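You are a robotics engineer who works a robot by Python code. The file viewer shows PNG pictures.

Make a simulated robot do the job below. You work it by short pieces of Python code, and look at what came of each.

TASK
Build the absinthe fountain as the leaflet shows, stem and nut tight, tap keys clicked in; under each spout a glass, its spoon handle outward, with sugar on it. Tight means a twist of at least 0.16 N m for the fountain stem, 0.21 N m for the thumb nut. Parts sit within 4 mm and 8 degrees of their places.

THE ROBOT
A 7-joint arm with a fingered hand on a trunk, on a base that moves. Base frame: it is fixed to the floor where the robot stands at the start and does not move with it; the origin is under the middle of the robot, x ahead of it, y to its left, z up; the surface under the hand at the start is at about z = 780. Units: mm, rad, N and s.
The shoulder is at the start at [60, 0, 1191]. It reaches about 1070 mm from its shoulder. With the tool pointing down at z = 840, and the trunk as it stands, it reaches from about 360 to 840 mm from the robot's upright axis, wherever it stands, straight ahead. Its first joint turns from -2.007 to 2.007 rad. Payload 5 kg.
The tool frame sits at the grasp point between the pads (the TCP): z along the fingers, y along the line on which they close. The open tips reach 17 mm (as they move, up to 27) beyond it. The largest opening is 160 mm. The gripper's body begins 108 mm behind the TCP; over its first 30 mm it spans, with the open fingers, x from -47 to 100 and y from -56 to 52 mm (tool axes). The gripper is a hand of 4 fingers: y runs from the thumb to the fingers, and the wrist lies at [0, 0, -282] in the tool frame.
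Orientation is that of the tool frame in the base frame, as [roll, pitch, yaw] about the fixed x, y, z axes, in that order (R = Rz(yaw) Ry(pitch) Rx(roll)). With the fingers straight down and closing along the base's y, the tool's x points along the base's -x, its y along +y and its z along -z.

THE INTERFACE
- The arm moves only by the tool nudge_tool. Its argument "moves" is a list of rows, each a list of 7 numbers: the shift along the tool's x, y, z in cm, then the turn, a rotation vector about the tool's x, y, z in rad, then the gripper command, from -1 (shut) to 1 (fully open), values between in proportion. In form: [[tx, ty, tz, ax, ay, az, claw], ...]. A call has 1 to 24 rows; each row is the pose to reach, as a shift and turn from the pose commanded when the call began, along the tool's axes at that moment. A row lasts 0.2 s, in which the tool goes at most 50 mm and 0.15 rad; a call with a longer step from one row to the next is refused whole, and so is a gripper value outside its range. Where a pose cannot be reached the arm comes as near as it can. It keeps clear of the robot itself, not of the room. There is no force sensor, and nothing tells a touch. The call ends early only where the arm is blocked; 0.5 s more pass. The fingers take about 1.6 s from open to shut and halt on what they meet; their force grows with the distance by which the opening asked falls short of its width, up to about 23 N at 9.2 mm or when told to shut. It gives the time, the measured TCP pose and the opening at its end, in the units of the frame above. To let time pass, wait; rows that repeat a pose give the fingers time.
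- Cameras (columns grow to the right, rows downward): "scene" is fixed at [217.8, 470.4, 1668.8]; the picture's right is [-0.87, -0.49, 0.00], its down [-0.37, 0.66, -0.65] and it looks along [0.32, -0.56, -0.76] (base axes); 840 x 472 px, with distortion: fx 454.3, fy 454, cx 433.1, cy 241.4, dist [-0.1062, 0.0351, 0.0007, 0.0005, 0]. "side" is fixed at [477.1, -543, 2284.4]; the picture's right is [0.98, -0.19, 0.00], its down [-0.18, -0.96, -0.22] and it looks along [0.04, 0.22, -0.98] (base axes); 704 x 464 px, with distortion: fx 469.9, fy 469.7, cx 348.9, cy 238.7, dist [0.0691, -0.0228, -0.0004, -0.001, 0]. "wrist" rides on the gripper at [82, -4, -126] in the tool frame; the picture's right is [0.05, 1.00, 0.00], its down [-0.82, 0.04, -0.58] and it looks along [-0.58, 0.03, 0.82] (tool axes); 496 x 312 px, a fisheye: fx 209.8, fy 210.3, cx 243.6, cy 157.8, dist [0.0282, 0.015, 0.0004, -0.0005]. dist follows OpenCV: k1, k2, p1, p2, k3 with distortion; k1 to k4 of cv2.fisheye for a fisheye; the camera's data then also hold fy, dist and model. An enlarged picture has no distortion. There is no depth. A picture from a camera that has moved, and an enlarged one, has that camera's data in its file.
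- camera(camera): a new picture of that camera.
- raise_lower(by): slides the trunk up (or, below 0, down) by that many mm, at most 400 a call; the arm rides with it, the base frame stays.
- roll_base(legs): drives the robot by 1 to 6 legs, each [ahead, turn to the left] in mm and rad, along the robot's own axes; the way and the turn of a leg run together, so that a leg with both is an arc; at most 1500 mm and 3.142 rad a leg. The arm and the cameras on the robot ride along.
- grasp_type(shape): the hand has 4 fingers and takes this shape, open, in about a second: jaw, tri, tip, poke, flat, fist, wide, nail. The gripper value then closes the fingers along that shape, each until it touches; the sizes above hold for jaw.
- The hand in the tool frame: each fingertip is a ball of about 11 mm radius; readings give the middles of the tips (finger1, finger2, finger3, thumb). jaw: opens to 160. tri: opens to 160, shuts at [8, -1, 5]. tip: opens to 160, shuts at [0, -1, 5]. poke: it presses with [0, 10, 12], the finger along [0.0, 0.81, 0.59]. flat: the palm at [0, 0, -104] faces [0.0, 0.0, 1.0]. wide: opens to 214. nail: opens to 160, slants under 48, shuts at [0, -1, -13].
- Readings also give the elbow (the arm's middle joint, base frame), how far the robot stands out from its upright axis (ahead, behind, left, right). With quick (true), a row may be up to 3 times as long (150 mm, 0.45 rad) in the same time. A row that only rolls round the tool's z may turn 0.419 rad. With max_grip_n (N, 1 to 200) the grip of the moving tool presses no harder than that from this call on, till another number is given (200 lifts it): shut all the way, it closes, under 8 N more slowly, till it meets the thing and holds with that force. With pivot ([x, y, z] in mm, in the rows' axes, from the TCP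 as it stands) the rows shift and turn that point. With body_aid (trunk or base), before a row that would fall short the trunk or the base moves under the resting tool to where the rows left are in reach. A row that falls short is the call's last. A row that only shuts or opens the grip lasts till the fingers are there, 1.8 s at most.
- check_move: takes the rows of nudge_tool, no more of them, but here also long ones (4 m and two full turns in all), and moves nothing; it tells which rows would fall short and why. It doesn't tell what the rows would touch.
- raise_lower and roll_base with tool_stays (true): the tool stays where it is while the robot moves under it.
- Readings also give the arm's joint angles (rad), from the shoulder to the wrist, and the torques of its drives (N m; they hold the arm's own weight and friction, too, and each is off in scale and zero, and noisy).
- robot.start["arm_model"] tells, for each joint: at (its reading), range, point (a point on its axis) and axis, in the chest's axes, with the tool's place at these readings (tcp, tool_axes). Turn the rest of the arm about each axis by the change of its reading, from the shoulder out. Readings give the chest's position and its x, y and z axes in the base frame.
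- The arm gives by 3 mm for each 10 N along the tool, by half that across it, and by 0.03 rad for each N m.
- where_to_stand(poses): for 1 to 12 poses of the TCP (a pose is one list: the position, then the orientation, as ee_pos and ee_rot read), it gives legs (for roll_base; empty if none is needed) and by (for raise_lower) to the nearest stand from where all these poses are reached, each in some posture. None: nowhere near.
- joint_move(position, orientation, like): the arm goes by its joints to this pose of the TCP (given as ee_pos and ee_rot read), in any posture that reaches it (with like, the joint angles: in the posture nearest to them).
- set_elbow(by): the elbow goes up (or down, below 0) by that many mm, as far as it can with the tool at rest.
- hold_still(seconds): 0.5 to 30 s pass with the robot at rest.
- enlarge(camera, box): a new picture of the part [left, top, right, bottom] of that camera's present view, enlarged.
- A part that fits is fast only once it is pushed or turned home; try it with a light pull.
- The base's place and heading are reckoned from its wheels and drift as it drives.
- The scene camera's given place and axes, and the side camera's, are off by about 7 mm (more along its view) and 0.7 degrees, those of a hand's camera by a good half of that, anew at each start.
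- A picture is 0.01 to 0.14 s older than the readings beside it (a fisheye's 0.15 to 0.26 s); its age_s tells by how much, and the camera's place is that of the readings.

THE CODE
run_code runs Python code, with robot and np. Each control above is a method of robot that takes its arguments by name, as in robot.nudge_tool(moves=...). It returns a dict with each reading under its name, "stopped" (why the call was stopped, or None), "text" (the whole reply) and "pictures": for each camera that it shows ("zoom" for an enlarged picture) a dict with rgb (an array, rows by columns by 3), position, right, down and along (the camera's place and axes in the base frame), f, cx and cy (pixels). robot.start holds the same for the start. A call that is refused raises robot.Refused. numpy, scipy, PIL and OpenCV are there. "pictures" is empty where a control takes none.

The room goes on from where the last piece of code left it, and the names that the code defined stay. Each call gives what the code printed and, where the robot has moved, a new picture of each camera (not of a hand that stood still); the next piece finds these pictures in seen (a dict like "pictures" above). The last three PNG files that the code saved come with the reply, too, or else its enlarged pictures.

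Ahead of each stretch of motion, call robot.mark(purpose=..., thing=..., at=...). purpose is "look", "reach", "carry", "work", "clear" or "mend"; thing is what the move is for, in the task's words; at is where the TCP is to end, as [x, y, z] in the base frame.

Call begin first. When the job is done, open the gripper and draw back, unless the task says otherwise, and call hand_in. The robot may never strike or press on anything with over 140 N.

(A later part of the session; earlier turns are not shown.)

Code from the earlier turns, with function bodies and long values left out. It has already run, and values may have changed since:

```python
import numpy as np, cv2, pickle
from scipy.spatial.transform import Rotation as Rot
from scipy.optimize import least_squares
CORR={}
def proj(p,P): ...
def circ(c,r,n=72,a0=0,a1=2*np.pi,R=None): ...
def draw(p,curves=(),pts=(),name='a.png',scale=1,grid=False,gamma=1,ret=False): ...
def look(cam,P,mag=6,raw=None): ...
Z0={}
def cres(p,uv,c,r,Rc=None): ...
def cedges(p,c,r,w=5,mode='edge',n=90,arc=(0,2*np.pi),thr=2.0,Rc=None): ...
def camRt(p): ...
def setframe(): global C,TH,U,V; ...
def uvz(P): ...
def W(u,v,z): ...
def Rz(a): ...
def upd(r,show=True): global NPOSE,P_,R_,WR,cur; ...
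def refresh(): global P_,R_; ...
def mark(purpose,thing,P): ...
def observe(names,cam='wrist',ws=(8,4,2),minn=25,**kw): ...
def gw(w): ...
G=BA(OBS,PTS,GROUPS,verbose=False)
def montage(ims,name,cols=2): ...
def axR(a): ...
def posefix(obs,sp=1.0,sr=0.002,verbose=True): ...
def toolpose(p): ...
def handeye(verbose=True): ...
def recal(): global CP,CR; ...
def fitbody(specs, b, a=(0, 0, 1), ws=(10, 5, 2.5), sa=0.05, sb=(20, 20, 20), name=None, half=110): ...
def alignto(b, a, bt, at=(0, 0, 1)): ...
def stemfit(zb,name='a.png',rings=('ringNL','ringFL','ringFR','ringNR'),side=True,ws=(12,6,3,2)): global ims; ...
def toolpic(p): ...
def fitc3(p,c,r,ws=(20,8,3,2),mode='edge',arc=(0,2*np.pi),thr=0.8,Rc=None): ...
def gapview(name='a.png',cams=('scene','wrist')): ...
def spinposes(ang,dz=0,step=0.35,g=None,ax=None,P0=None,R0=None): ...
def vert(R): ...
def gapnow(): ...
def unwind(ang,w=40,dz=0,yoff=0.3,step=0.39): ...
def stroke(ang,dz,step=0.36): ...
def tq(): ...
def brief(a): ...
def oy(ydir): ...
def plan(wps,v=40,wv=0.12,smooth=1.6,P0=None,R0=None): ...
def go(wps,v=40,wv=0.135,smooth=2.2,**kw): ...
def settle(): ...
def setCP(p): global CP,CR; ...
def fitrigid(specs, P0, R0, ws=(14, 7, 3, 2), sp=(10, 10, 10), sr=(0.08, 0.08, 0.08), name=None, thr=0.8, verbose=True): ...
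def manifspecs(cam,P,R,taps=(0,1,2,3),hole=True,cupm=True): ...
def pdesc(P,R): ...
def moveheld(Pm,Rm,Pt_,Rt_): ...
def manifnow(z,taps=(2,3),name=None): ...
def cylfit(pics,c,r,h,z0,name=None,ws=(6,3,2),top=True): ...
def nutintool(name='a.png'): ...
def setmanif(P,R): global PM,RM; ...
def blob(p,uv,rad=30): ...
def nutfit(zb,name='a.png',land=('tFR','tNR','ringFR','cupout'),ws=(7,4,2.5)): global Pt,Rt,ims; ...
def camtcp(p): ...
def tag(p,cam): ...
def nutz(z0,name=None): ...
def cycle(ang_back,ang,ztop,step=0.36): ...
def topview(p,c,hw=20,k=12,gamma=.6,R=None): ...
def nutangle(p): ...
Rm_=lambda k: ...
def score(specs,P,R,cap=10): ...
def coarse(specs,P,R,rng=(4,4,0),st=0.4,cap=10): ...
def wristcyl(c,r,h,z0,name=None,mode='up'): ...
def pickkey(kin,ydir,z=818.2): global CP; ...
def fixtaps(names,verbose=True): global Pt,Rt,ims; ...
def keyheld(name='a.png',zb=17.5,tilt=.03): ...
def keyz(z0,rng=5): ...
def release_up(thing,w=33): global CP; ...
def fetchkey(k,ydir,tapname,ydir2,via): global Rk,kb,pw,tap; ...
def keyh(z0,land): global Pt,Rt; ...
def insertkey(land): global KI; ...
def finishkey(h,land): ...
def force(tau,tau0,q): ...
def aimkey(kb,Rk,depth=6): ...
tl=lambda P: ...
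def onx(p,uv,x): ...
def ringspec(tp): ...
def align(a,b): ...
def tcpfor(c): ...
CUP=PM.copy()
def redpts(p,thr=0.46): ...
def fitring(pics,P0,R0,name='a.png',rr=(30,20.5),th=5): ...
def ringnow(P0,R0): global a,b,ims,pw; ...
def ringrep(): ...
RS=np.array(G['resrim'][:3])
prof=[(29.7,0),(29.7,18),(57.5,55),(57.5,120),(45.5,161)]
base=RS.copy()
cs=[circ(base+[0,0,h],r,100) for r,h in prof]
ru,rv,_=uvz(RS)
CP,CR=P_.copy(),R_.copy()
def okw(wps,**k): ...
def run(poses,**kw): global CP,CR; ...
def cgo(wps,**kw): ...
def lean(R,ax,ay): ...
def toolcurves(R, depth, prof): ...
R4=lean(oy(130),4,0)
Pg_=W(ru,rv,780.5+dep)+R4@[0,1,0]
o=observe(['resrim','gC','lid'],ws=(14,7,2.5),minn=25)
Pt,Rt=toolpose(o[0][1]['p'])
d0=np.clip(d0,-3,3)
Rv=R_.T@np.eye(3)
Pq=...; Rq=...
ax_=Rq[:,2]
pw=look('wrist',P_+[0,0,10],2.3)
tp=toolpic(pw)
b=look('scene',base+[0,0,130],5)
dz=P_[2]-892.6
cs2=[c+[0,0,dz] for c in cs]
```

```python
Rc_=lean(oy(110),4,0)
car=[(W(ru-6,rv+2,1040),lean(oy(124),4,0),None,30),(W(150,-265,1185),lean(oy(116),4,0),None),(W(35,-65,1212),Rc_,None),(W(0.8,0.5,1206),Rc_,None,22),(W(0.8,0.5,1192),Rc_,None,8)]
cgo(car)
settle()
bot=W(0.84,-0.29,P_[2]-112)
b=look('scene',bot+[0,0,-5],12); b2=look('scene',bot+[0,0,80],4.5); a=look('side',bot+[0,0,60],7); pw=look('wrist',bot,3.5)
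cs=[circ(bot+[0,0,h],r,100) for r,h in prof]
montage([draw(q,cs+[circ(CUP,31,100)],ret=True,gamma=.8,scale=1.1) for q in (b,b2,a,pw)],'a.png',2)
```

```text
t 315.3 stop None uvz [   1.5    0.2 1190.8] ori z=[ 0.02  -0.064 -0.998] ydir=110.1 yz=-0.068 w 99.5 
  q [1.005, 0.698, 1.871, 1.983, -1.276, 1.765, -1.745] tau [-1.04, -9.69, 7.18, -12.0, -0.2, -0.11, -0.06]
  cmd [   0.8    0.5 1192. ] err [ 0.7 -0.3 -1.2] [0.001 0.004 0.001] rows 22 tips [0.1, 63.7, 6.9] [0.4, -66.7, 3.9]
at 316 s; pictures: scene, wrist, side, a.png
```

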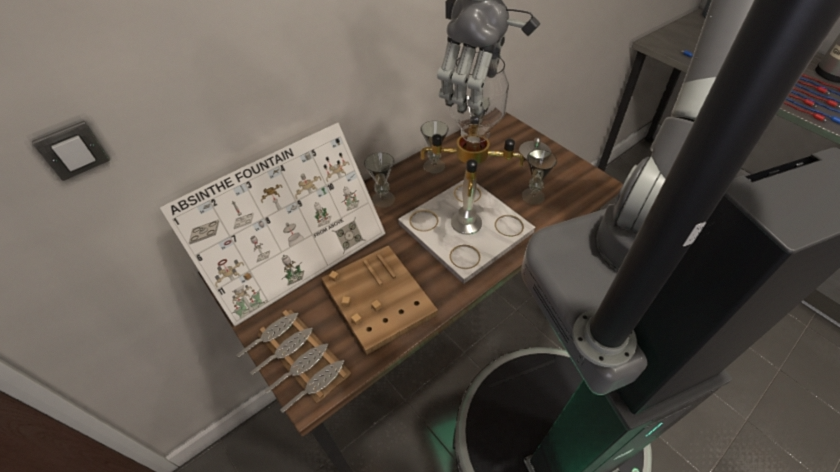

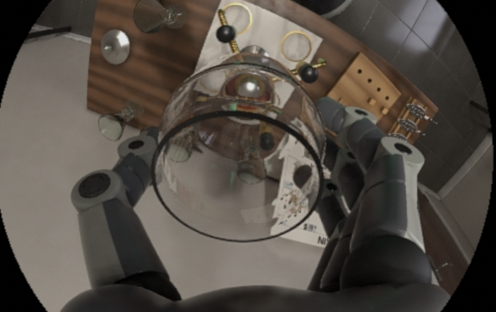

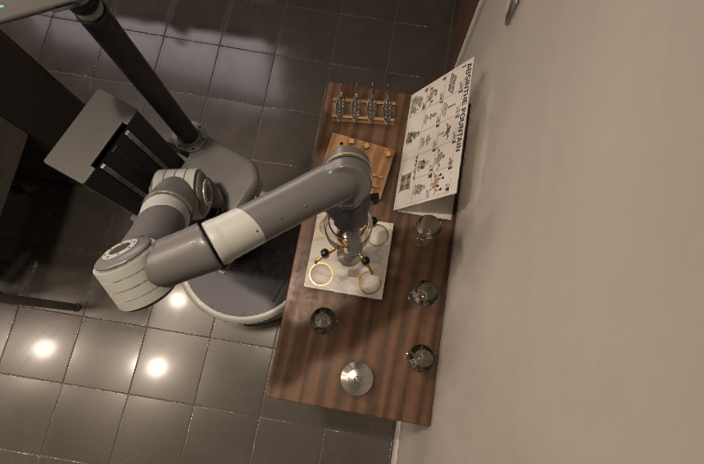

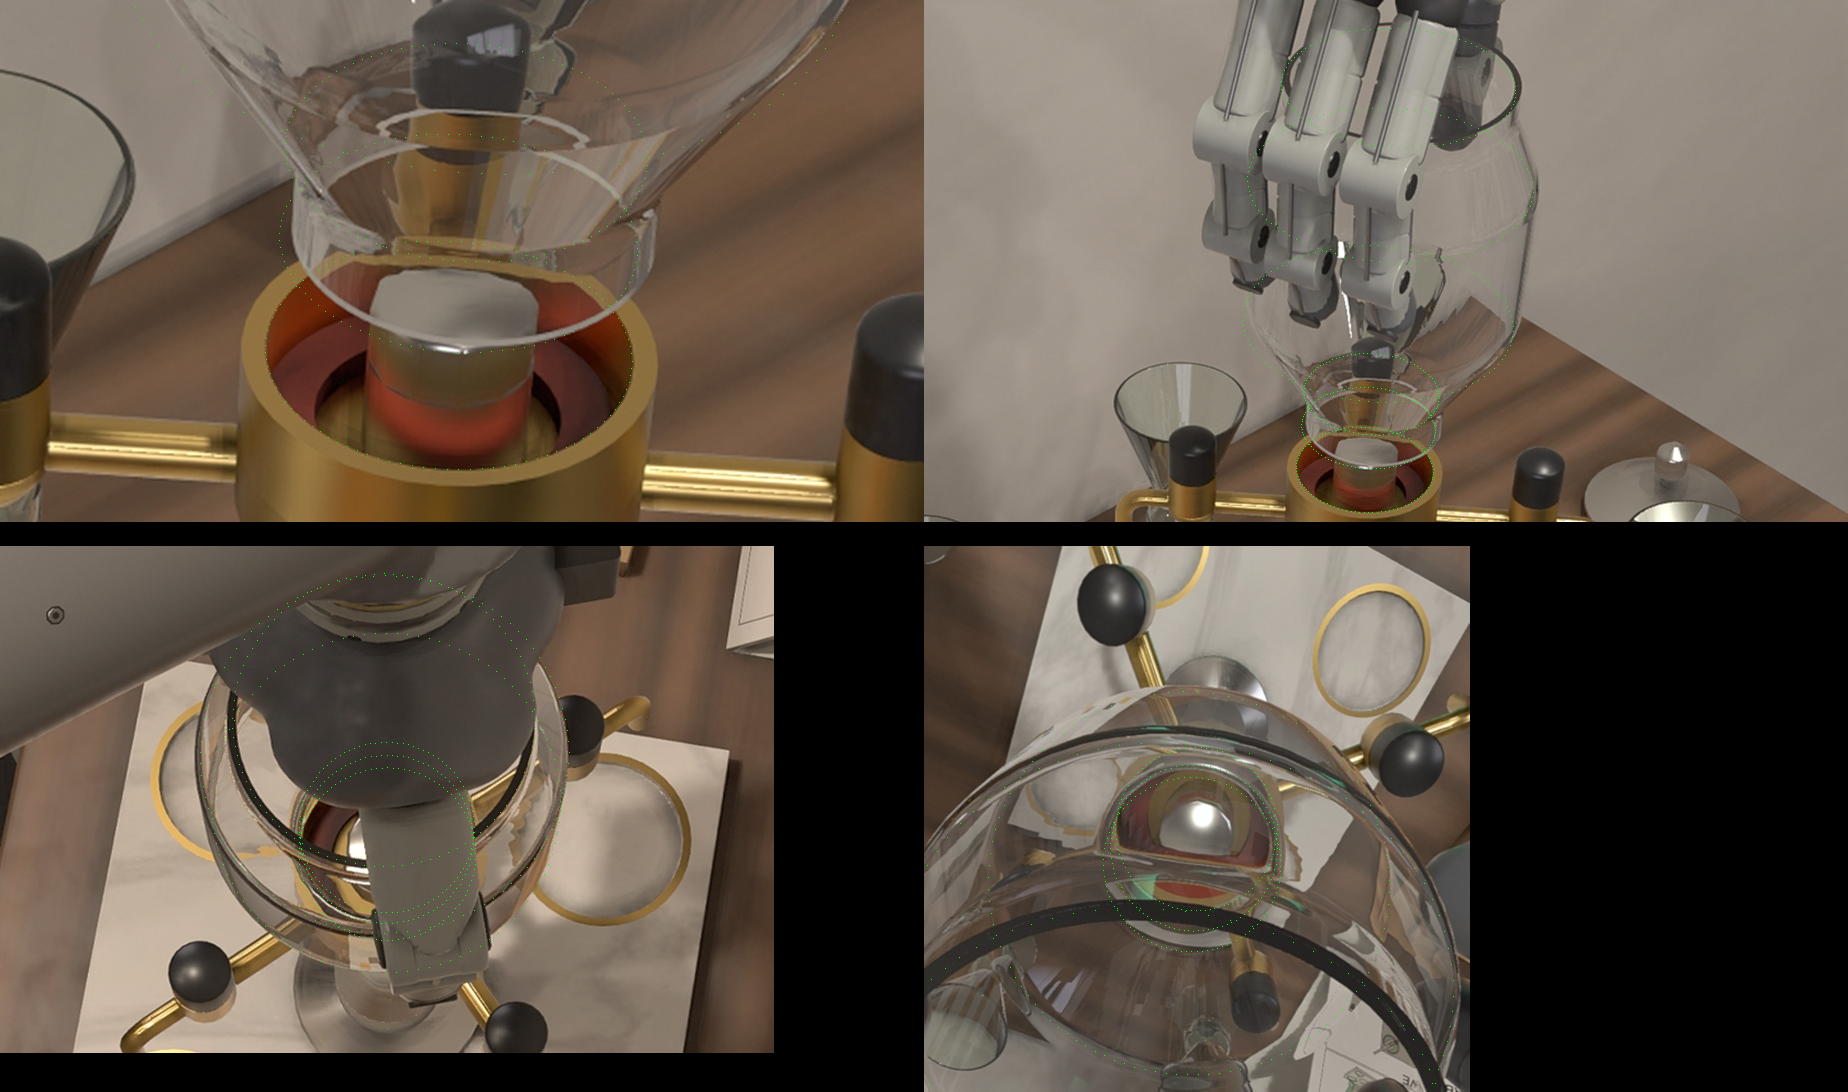

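```python
fixtaps(['ringNL','ringNR','tNL','tNR'])
def respics(bot):
    return dict(n=look('scene',bot+[0,0,-2],16),t=look('scene',bot+[0,0,160],10),s=look('side',bot+[0,0,150],9),w=look('wrist',bot+[0,0,160],2.4))
def fitres(bot,R0=np.eye(3),rn=29.8,name='a.png'):
    global rp
    rp=respics(bot)
    sp=[(rp['n'],(0,0,0),rn,'down',(-85,85)),(rp['t'],(0,0,160.2),44.83,'dark'),(rp['s'],(0,0,160.2),44.83,'dark'),(rp['w'],(0,0,160.2),44.83,'dark')]
    P,R=fitrigid(sp,bot,R0,ws=(16,10,6,5),sp=(10,10,10),sr=(.05,.05,.05),name=name); print('bottom',uvz(P).round(2),'axis',(Rz(-TH)@R[:,2]).round(4)); return P,R
Pb,Rb=fitres(bot+W(-1,-1.5,0)-W(0,0,0))
```

```text
ringNL wrist d [-0.7  0.3] dr -0.04 90 0.13
ringNR wrist d [-0.7  0.9] dr 0.13 51 0.49
tNL wrist d [-0.1  0.8] dr 0.46 44 0.45
tNR wrist d [ 0.5 -2.1] dr 0.53 89 0.2
posefix p194 [ 2.1 -3.5  4.6 -0.7 -5.9  5.3] rms 1.64
tool [   0.64    1.56 1187.24] reading [   1.47    0.01 1190.9 ] cmd [   0.97    0.43 1191.7 ]
  inliers sc:24/41 sc:6/21 si:13/26 wr:7/33
bottom [   2.44   -6.57 1076.99] axis [-0.011  0.043  0.999]
at 316 s; pictures: a.png
```

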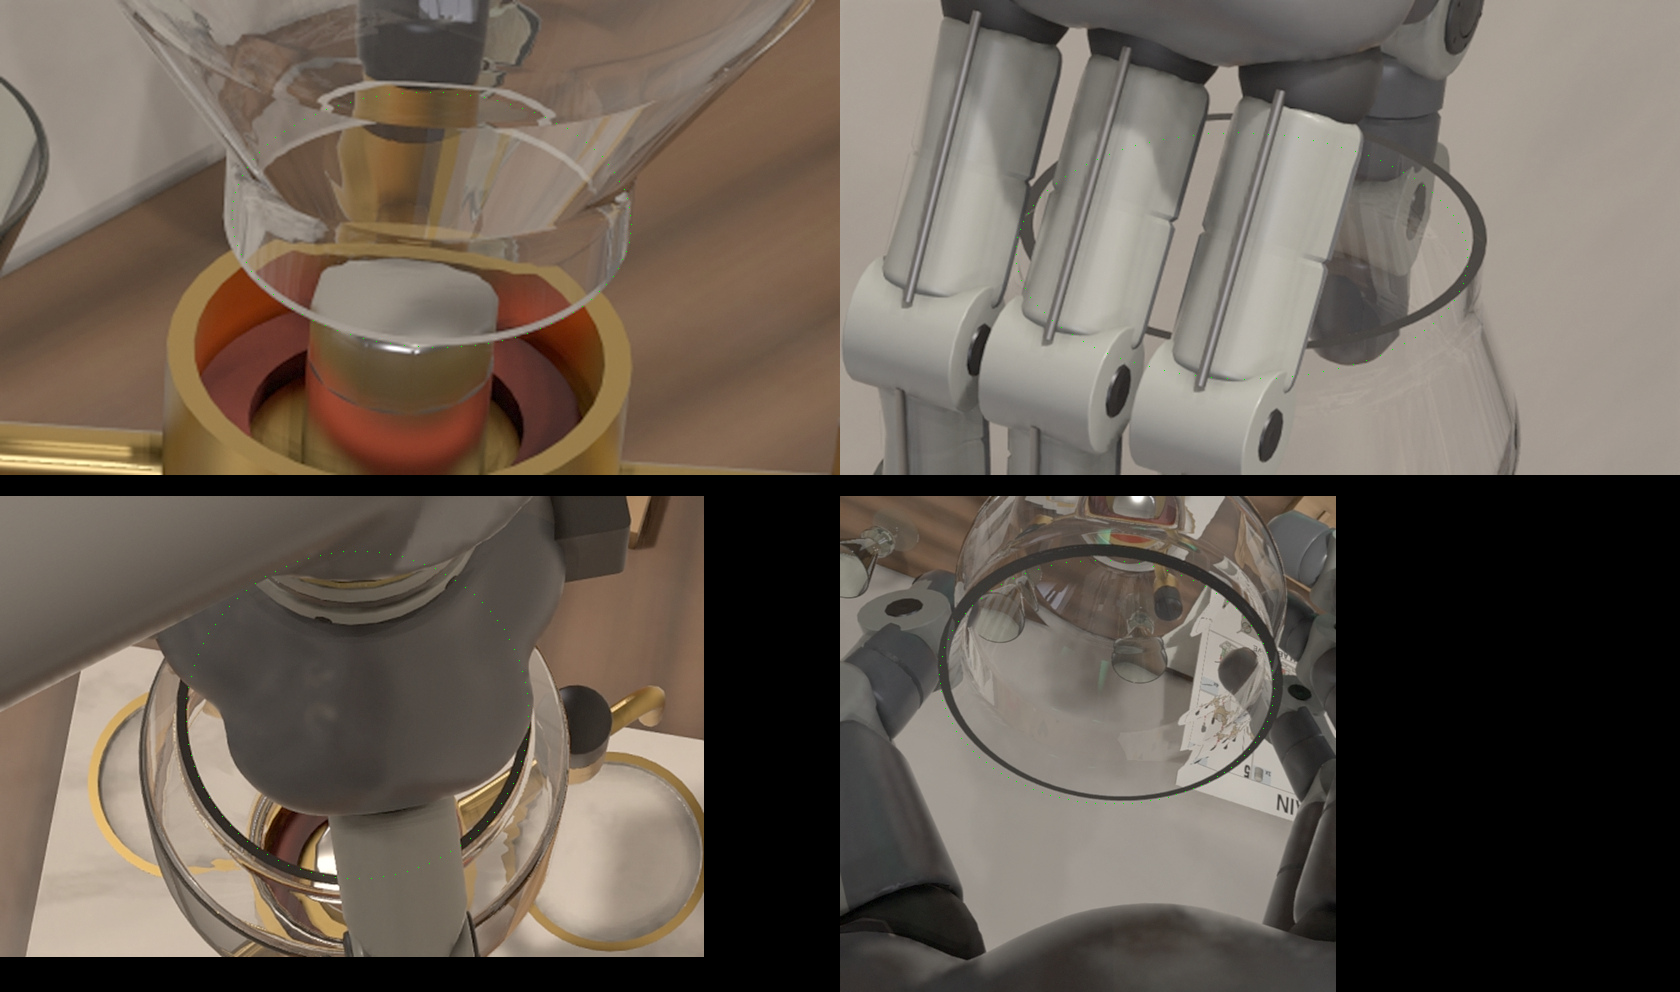

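```python
def fitpts(items,P0,R0,sr=0.05):
    pose=lambda x:(P0+x[:3],Rot.from_rotvec([x[3],x[4],0]).as_matrix()@R0)
    def fn(x):
        P,R=pose(x); return np.concatenate([cres(p,np.array(uv,float),P+R@np.array(c,float),r,R) for p,c,r,uv in items]+[x[3:]/sr])
    s=least_squares(fn,np.zeros(5),loss='soft_l1',x_scale=[1,1,1,.01,.01]); print('res',s.fun.round(1)); return pose(s.x)
it=[(rp['t'],(0,0,160.2),44.83,[(639,240),(622,185),(612,302),(570,323),(381,117),(320,333),(195,178)]),
    (rp['s'],(0,0,160.2),44.83,[(182,216),(190,270),(225,332),(280,371),(330,383),(470,343),(505,300),(524,240)]),
    (rp['n'],(0,0,0),29.8,[(226,232),(245,277),(300,320),(360,341),(430,347),(500,339),(570,312),(612,276),(629,232)])]
Pb,Rb=fitpts(it,bot,np.eye(3)); print(uvz(Pb).round(2),(Rz(-TH)@Rb[:,2]).round(4))
pid=rp['w']['pose']; CORR[pid]=np.zeros(6)
ims=[]; o=observe(['ringNL'],ws=(14,7,2.5),minn=30,thr=1); posefix(o,sp=1.5,sr=.001)
rp['w']=look('wrist',bot+[0,0,160],2.4)
sp=[(rp['n'],(0,0,0),29.8,'down',(-80,80)),(rp['t'],(0,0,160.2),44.83,'dark'),(rp['s'],(0,0,160.2),44.83,'dark'),(rp['w'],(0,0,160.2),44.83,'dark')]
montage([draw(s_[0],[circ(Pb+Rb@np.array(s_[1],float),s_[2],120,R=Rb)],ret=True,gamma=.7) for s_ in sp],'a.png',2)
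```

```text
res [-0.8 -9.4 -6.8 -3.3 -4.7  0.2 -9.7  1.   1.1 -0.4  0.1  2.4 -0.3 -0.7 -0.   1.2 -2.  -3.4 -3.  -0.3  1.4  2.  -0.1 -3.8  0.2  0.2]
[  -1.83   -0.6  1081.04] [ 0.012 -0.005  1.   ]
ringNL wrist d [-0.7  0.3] dr -0.03 90 0.14
posefix p194 [-0.4  0.6  0.1 -0.1 -0.1 -0. ] rms 0.19
at 316 s; pictures: a.png
```

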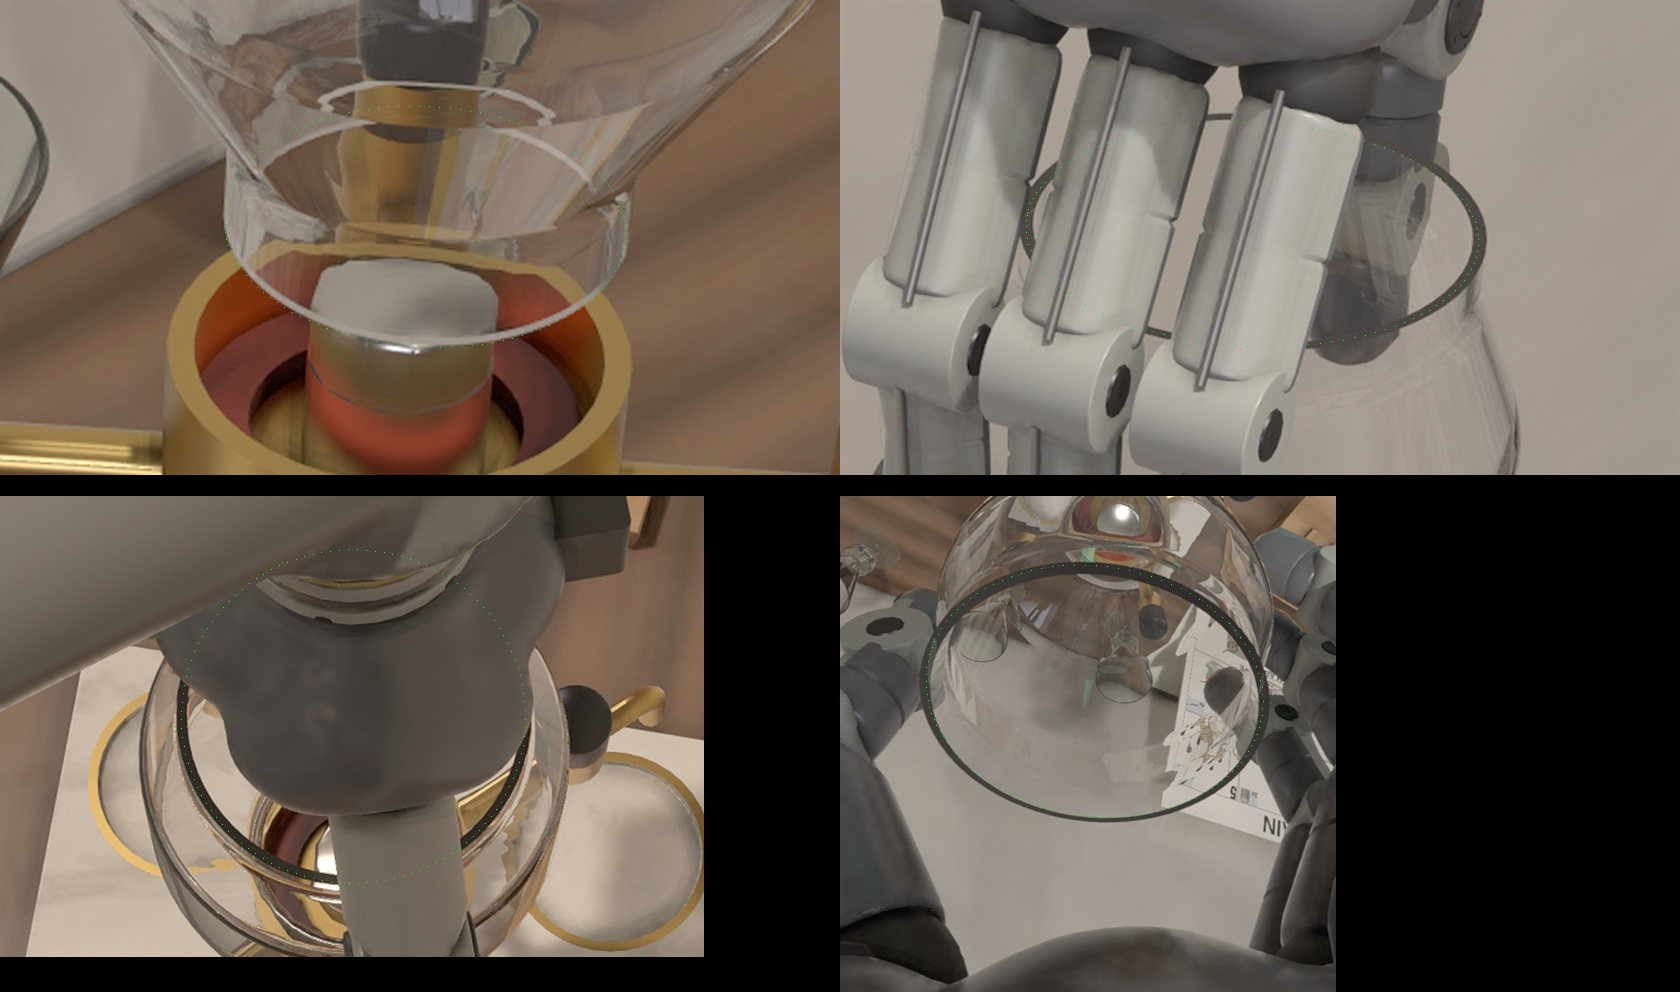

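```python
def fitres2(Pb,Rb,name='a.png'):
    sp=[(rp['n'],(0,0,0),29.8,'down',(-80,80)),(rp['t'],(0,0,160.2),44.83,'dark'),(rp['s'],(0,0,160.2),44.83,'dark'),(rp['w'],(0,0,160.2),44.83,'dark')]
    P,R=fitrigid(sp,Pb,Rb,ws=(12,9,7),sp=(10,10,10),sr=(.1,.1,.1)); print('bottom',uvz(P).round(2),'axis',(Rz(-TH)@R[:,2]).round(4))
    s2=look('side',P+[0,0,55],10); s3=look('scene',P+[0,0,80],6)
    montage([draw(s_[0],[circ(P+R@np.array(s_[1],float),s_[2],120,R=R)],ret=True,gamma=.7) for s_ in sp]+[draw(q,[circ(P+R@[0,0,h],r,120,R=R) for r,h in prof],ret=True,gamma=.7) for q in (s2,s3)],name,2)
    return P,R
Pb,Rb=fitres2(Pb,Rb)
```

```text
inliers sc:42/45 sc:13/33 si:15/27 wr:20/47
bottom [  -2.7    -0.28 1081.82] axis [ 0.024 -0.003  1.   ]
at 316 s; pictures: a.png
```

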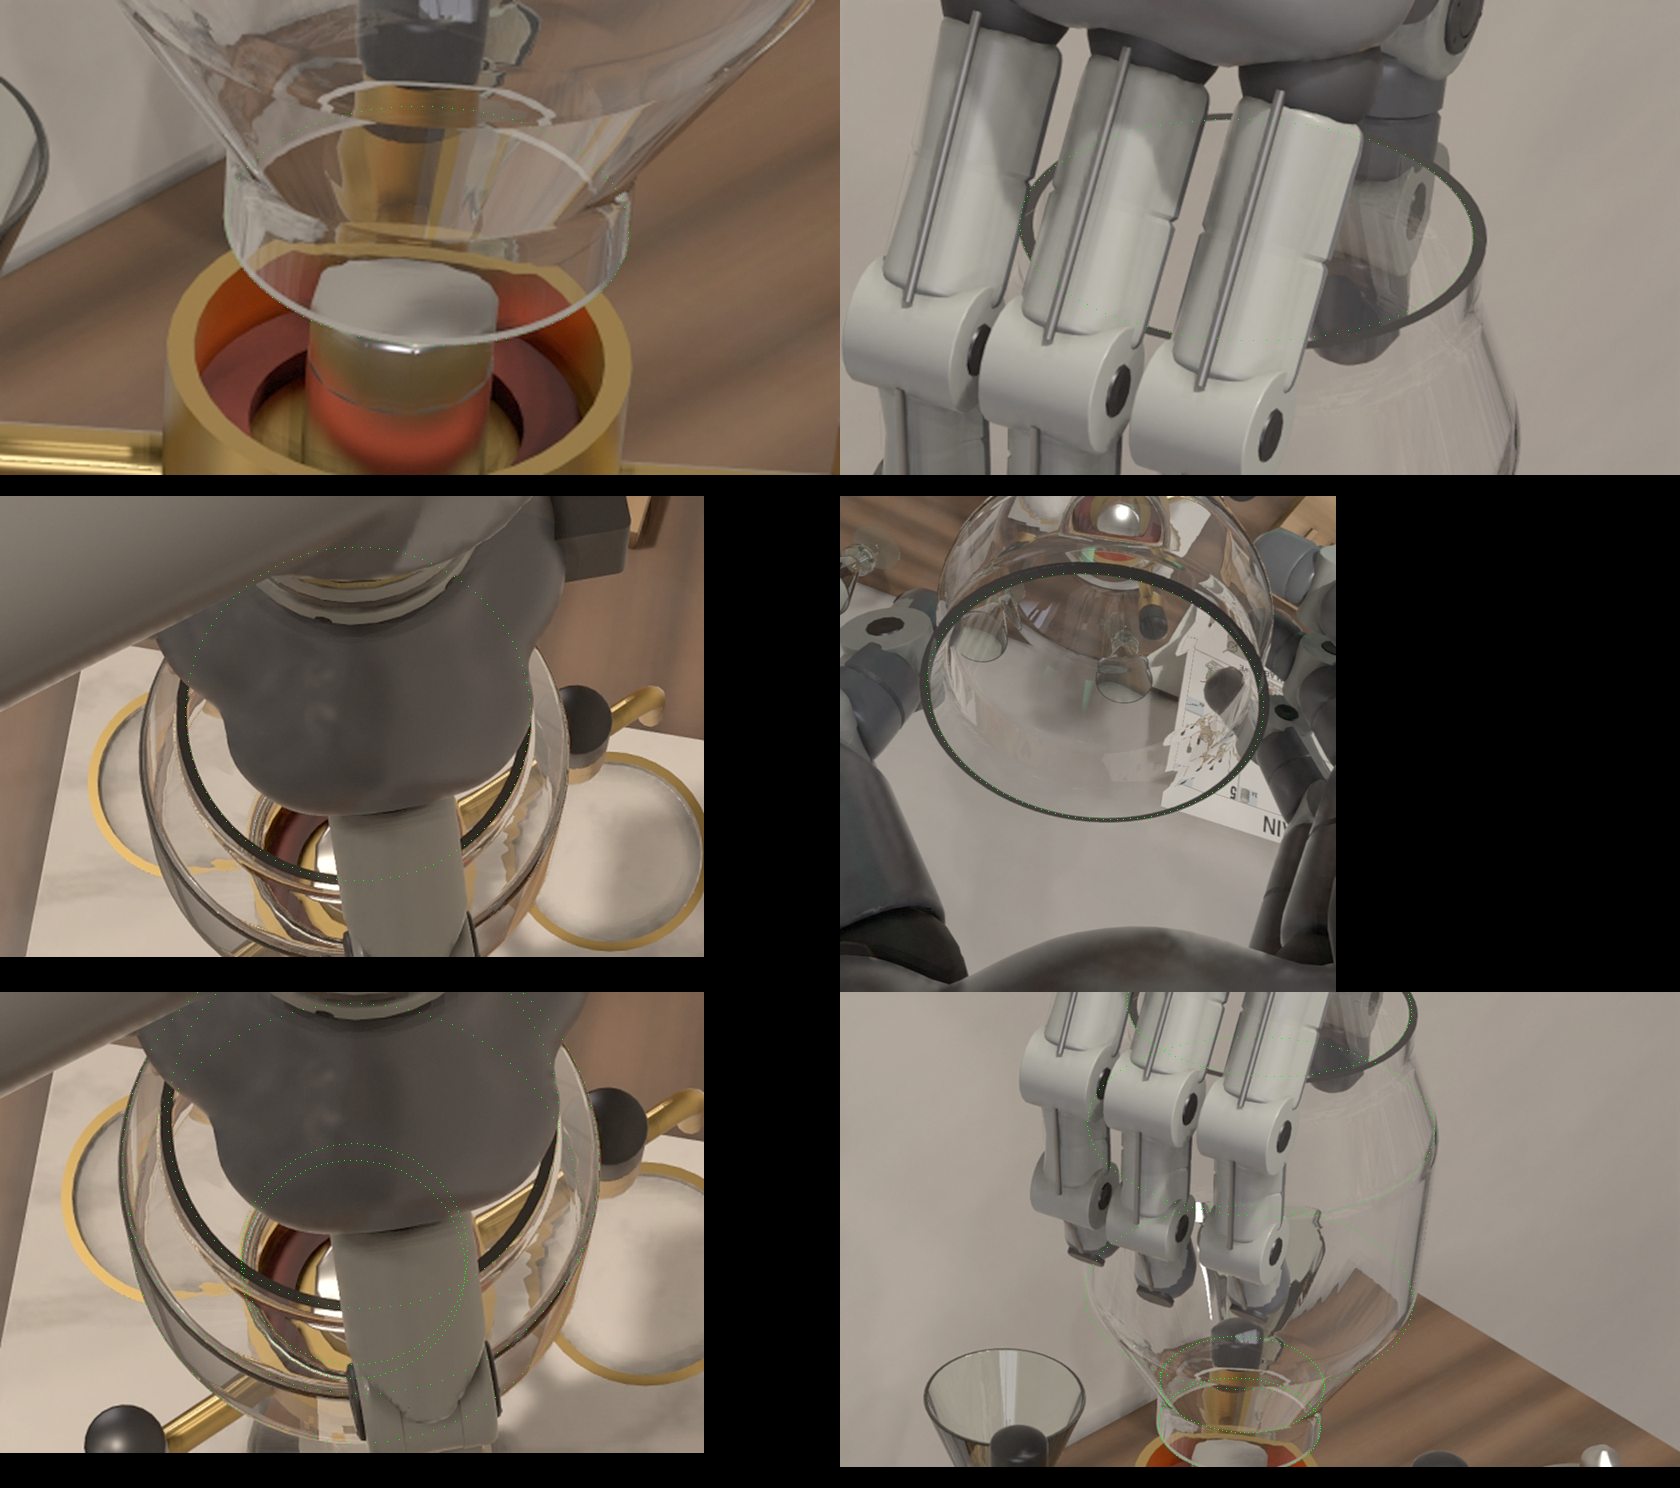

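```python
from scipy.ndimage import map_coordinates, gaussian_filter
def bandpts(p,c,r,R,w=16,n=90,wmin=2.5,wmax=17,dark=True):
    g=gaussian_filter(p['rgb'].astype(float).mean(2),0.7); uv=proj(p,circ(c,r,n+1,R=R))[:-1]; t=np.roll(uv,-1,0)-np.roll(uv,1,0); t/=np.linalg.norm(t,axis=1)[:,None]; nn=np.c_[t[:,1],-t[:,0]]
    s=np.arange(-w,w+.01,.25); o=[]
    for q,m in zip(uv,nn):
        xy=q+s[:,None]*m
        if xy.min()<1 or xy[:,0].max()>g.shape[1]-2 or xy[:,1].max()>g.shape[0]-2: continue
        f=map_coordinates(g,[xy[:,1],xy[:,0]],order=1); k=np.argmin(f+0.3*abs(s))
        L,Rr_=f[:k+1].max(),f[k:].max()
        if min(L,Rr_)-f[k]<18: continue
        i=k
        while i>0 and f[i]<f[k]+.5*(min(L,f[k]+60)-f[k]): i-=1
        j=k
        while j<len(s)-1 and f[j]<f[k]+.5*(min(Rr_,f[k]+60)-f[k]): j+=1
        if i==0 or j==len(s)-1 or not wmin<=s[j]-s[i]<=wmax: continue
        o.append(q+m*(s[i]+s[j])/2)
    return np.array(o)
def fitres3(Pb,Rb,name='a.png',H=160.2,free=True,rr=(44.83,30.1)):
    for it_ in range(2):
        E=[(rp[k],bandpts(rp[k],Pb+Rb@[0,0,H],rr[0],Rb)) for k in 'tsw']
        t=(camRt(rp['n'])[1]-Pb)@Rb; a0=np.arctan2(t[1],t[0])
        En=cedges(rp['n'],Pb,rr[1],6,'down',60,(a0-1.55,a0+1.55),0.8,Rb)
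        pose=lambda x:(Pb+x[:3],Rot.from_rotvec([x[3],x[4],0]).as_matrix()@Rb)
        def fn(x):
            P,R=pose(x); return np.concatenate([cres(p,uv,P+R@[0,0,H],rr[0]+x[5],R) for p,uv in E if len(uv)]+[cres(rp['n'],En,P,rr[1]+x[6],R),x[5:]/(.5 if free else .001)])
        x=np.zeros(7)
        for fs in (2,.8): x=least_squares(fn,x,loss='cauchy',f_scale=fs,x_scale=[1,1,1,.01,.01,1,1]).x
        e=fn(x); Pb,Rb=pose(x); rr=(rr[0]+x[5],rr[1]+x[6])
    print('bottom',uvz(Pb).round(2),'axis',(Rz(-TH)@Rb[:,2]).round(4),'r',np.round(rr,2),[len(u) for _,u in E],len(En),'inl',(abs(e)<1).mean().round(2))
    ims_=[draw(p,[circ(Pb+Rb@[0,0,H],rr[0],120,R=Rb)],ret=True,gamma=.7) for p,_ in E]+[draw(rp['n'],[circ(Pb,rr[1],120,R=Rb),circ(CUP,31,120)],ret=True,gamma=.7)]
    montage(ims_,name,2); return Pb,Rb,rr
Pb,Rb,rres=fitres3(Pb,Rb)
```

```text
bottom [  -2.54   -0.2  1082.11] axis [ 0.016 -0.006  1.   ] r [44.82 30.04] [44, 38, 81] 60 inl 0.66
at 316 s; pictures: a.png
```

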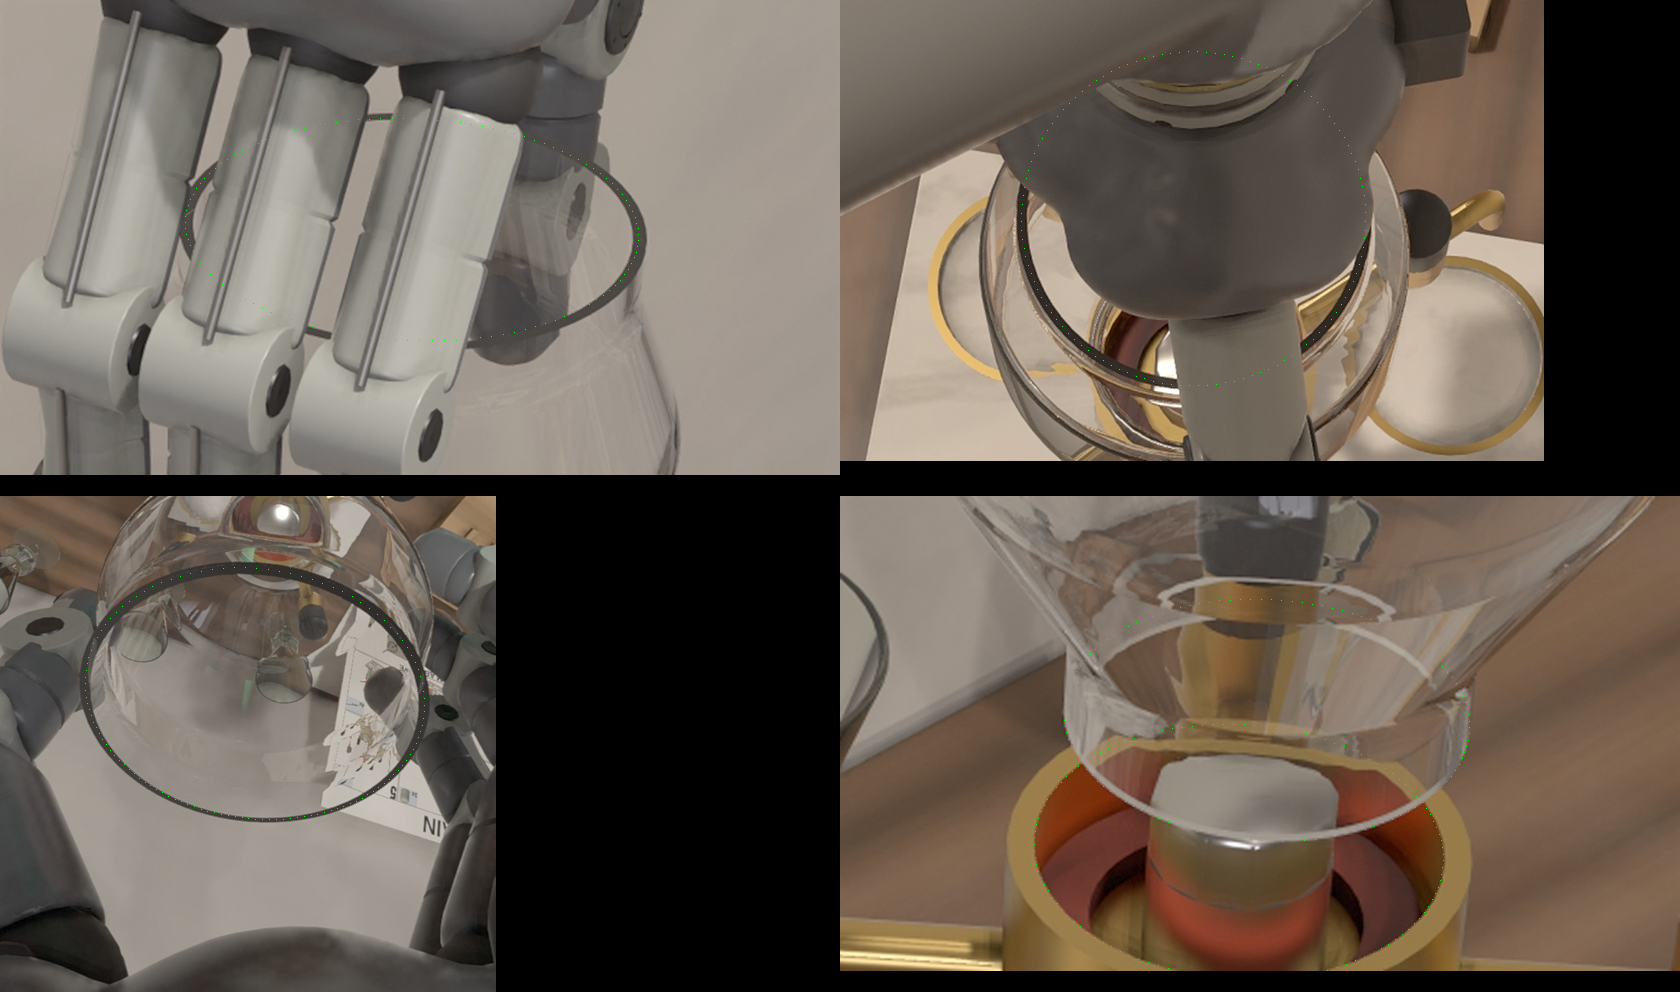

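```python
print(type(Z0), list(Z0.keys()) if isinstance(Z0,dict) else len(Z0))
for H in (158,160.2,162,164): fitres3(Pb,Rb,'b.png',H)
print((R_.T@(Pb+Rb@[0,0,160.2]-P_)).round(1))
import glob,os
print(sorted(glob.glob('*zoom*.png'),key=os.path.getmtime)[-70:])
```

```text
<class 'dict'> [('base', 'scene'), ('base', 'side'), ('stem', 'scene'), ('stem', 'side'), ('manif', 'scene'), ('manif', 'side'), ('tray', 'scene'), ('tray', 'side'), ('lid', 'scene'), ('lid', 'side'), ('res', 'scene'), ('res', 'side'), ('gA', 'scene'), ('gA', 'side'), ('gB', 'scene'), ('gB', 'side'), ('gC', 'scene'), ('gC', 'side'), ('gD', 'scene'), ('gD', 'side'), ('spoons', 'scene'), ('spoons', 'side'), ('hand', 'scene'), ('hand', 'side'), ('base', 'wrist'), ('stem', 'wrist'), ('manif', 'wrist'), ('lid', 'wrist'), ('res', 'wrist'), ('gA', 'wrist'), ('gB', 'wrist'), ('gC', 'wrist'), ('gD', 'wrist'), ('tray', 'wrist'), ('base2', 'wrist'), ('base3', 'wrist'), ('stem2', 'scene'), ('boss', 'scene'), ('boss', 'wrist'), ('a', 'scene'), ('a', 'side'), ('b', 'scene'), ('b', 'side'), ('c', 'side'), ('c', 'scene'), ('d', 'scene'), ('d', 'side'), ('e', 'side'), ('e', 'scene'), ('res2', 'wrist'), ('res2', 'side'), ('nut', 'scene'), ('key', 'scene'), ('res3', 'scene')]
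bottom [  -4.56    1.95 1083.68] axis [ 0.029 -0.019  0.999] r [44.79 29.78] [39, 36, 80] 60 inl 0.54
bottom [  -2.54   -0.2  1082.11] axis [ 0.016 -0.006  1.   ] r [44.82 30.04] [43, 38, 81] 60 inl 0.67
bottom [  -0.4    -2.5  1080.23] axis [0.003 0.008 1.   ] r [44.8  30.17] [43, 37, 82] 57 inl 0.84
bottom [   1.56   -4.58 1078.49] axis [-0.009  0.021  1.   ] r [44.8 30.3] [46, 36, 84] 57 inl 0.59
[  1.9  -4.2 -51.2]
[]
at 316 s; pictures: b.png
```

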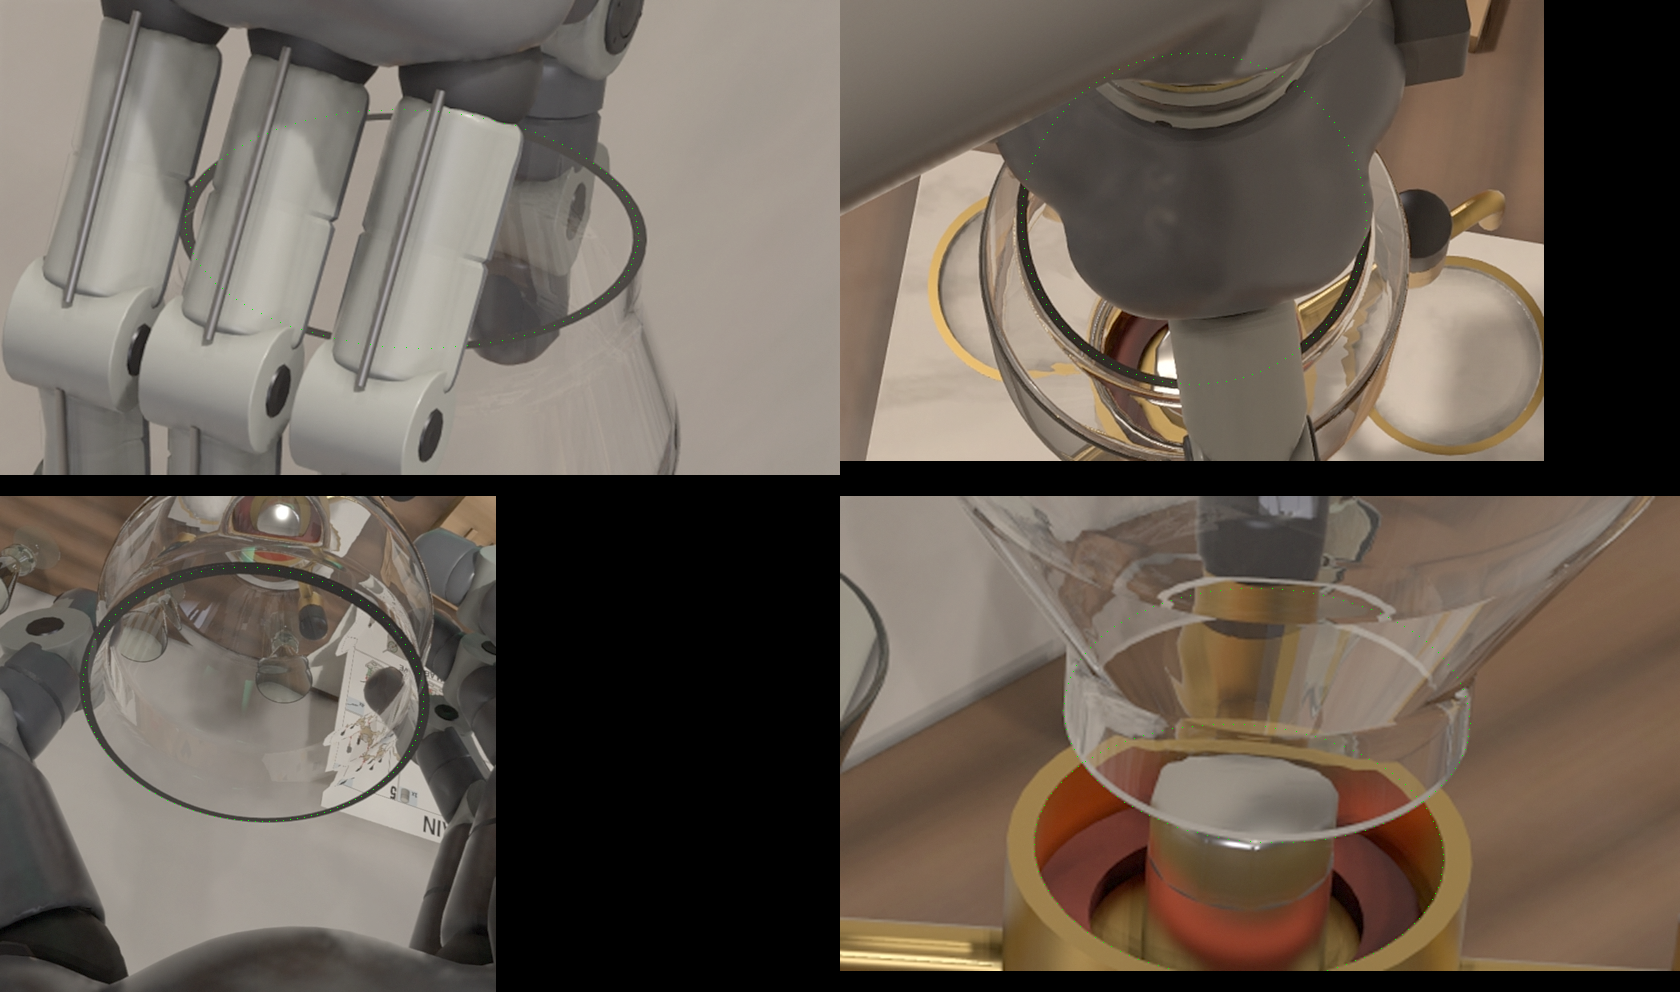

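```python
for H in (161.3,161.7,162.1,162.5): fitres3(Pb,Rb,'b.png',H)
ps0=[Z0[k] for k in (('res','scene'),('res3','scene'),('res','side'),('res2','side'))]
c0=RS+[0,0,1]
E=[(p,bandpts(p,c0,44.8,np.eye(3),w=10,wmin=1.5)) for p in ps0]; print([len(u) for _,u in E])
s=least_squares(lambda x:np.concatenate([cres(p,uv,c0+x[:3],44.8+x[3],np.eye(3)) for p,uv in E if len(uv)]),np.zeros(4),loss='cauchy',f_scale=.5); print(uvz(c0+s.x[:3]).round(2),44.8+s.x[3])
c1=c0+s.x[:3]
montage([draw(p,[circ(c1,44.8,100),circ(c1-[0,0,162],30.1,100)],ret=True,gamma=.7,scale=1.1) for p in ps0],'a.png',2)
```

```text
bottom [  -1.18   -1.67 1080.97] axis [0.008 0.003 1.   ] r [44.8  30.16] [44, 37, 82] 58 inl 0.83
bottom [  -0.74   -2.14 1080.55] axis [0.005 0.006 1.   ] r [44.8  30.16] [43, 37, 82] 57 inl 0.82
bottom [  -0.3    -2.61 1080.12] axis [0.002 0.009 1.   ] r [44.8  30.16] [45, 37, 82] 57 inl 0.82
bottom [   0.07   -3.   1079.76] axis [0.    0.011 1.   ] r [44.79 30.16] [45, 36, 82] 57 inl 0.81
[29, 90, 90, 90]
[ 234.67 -398.6   940.2 ] 44.844108277753946
at 316 s; pictures: b.png, a.png
```

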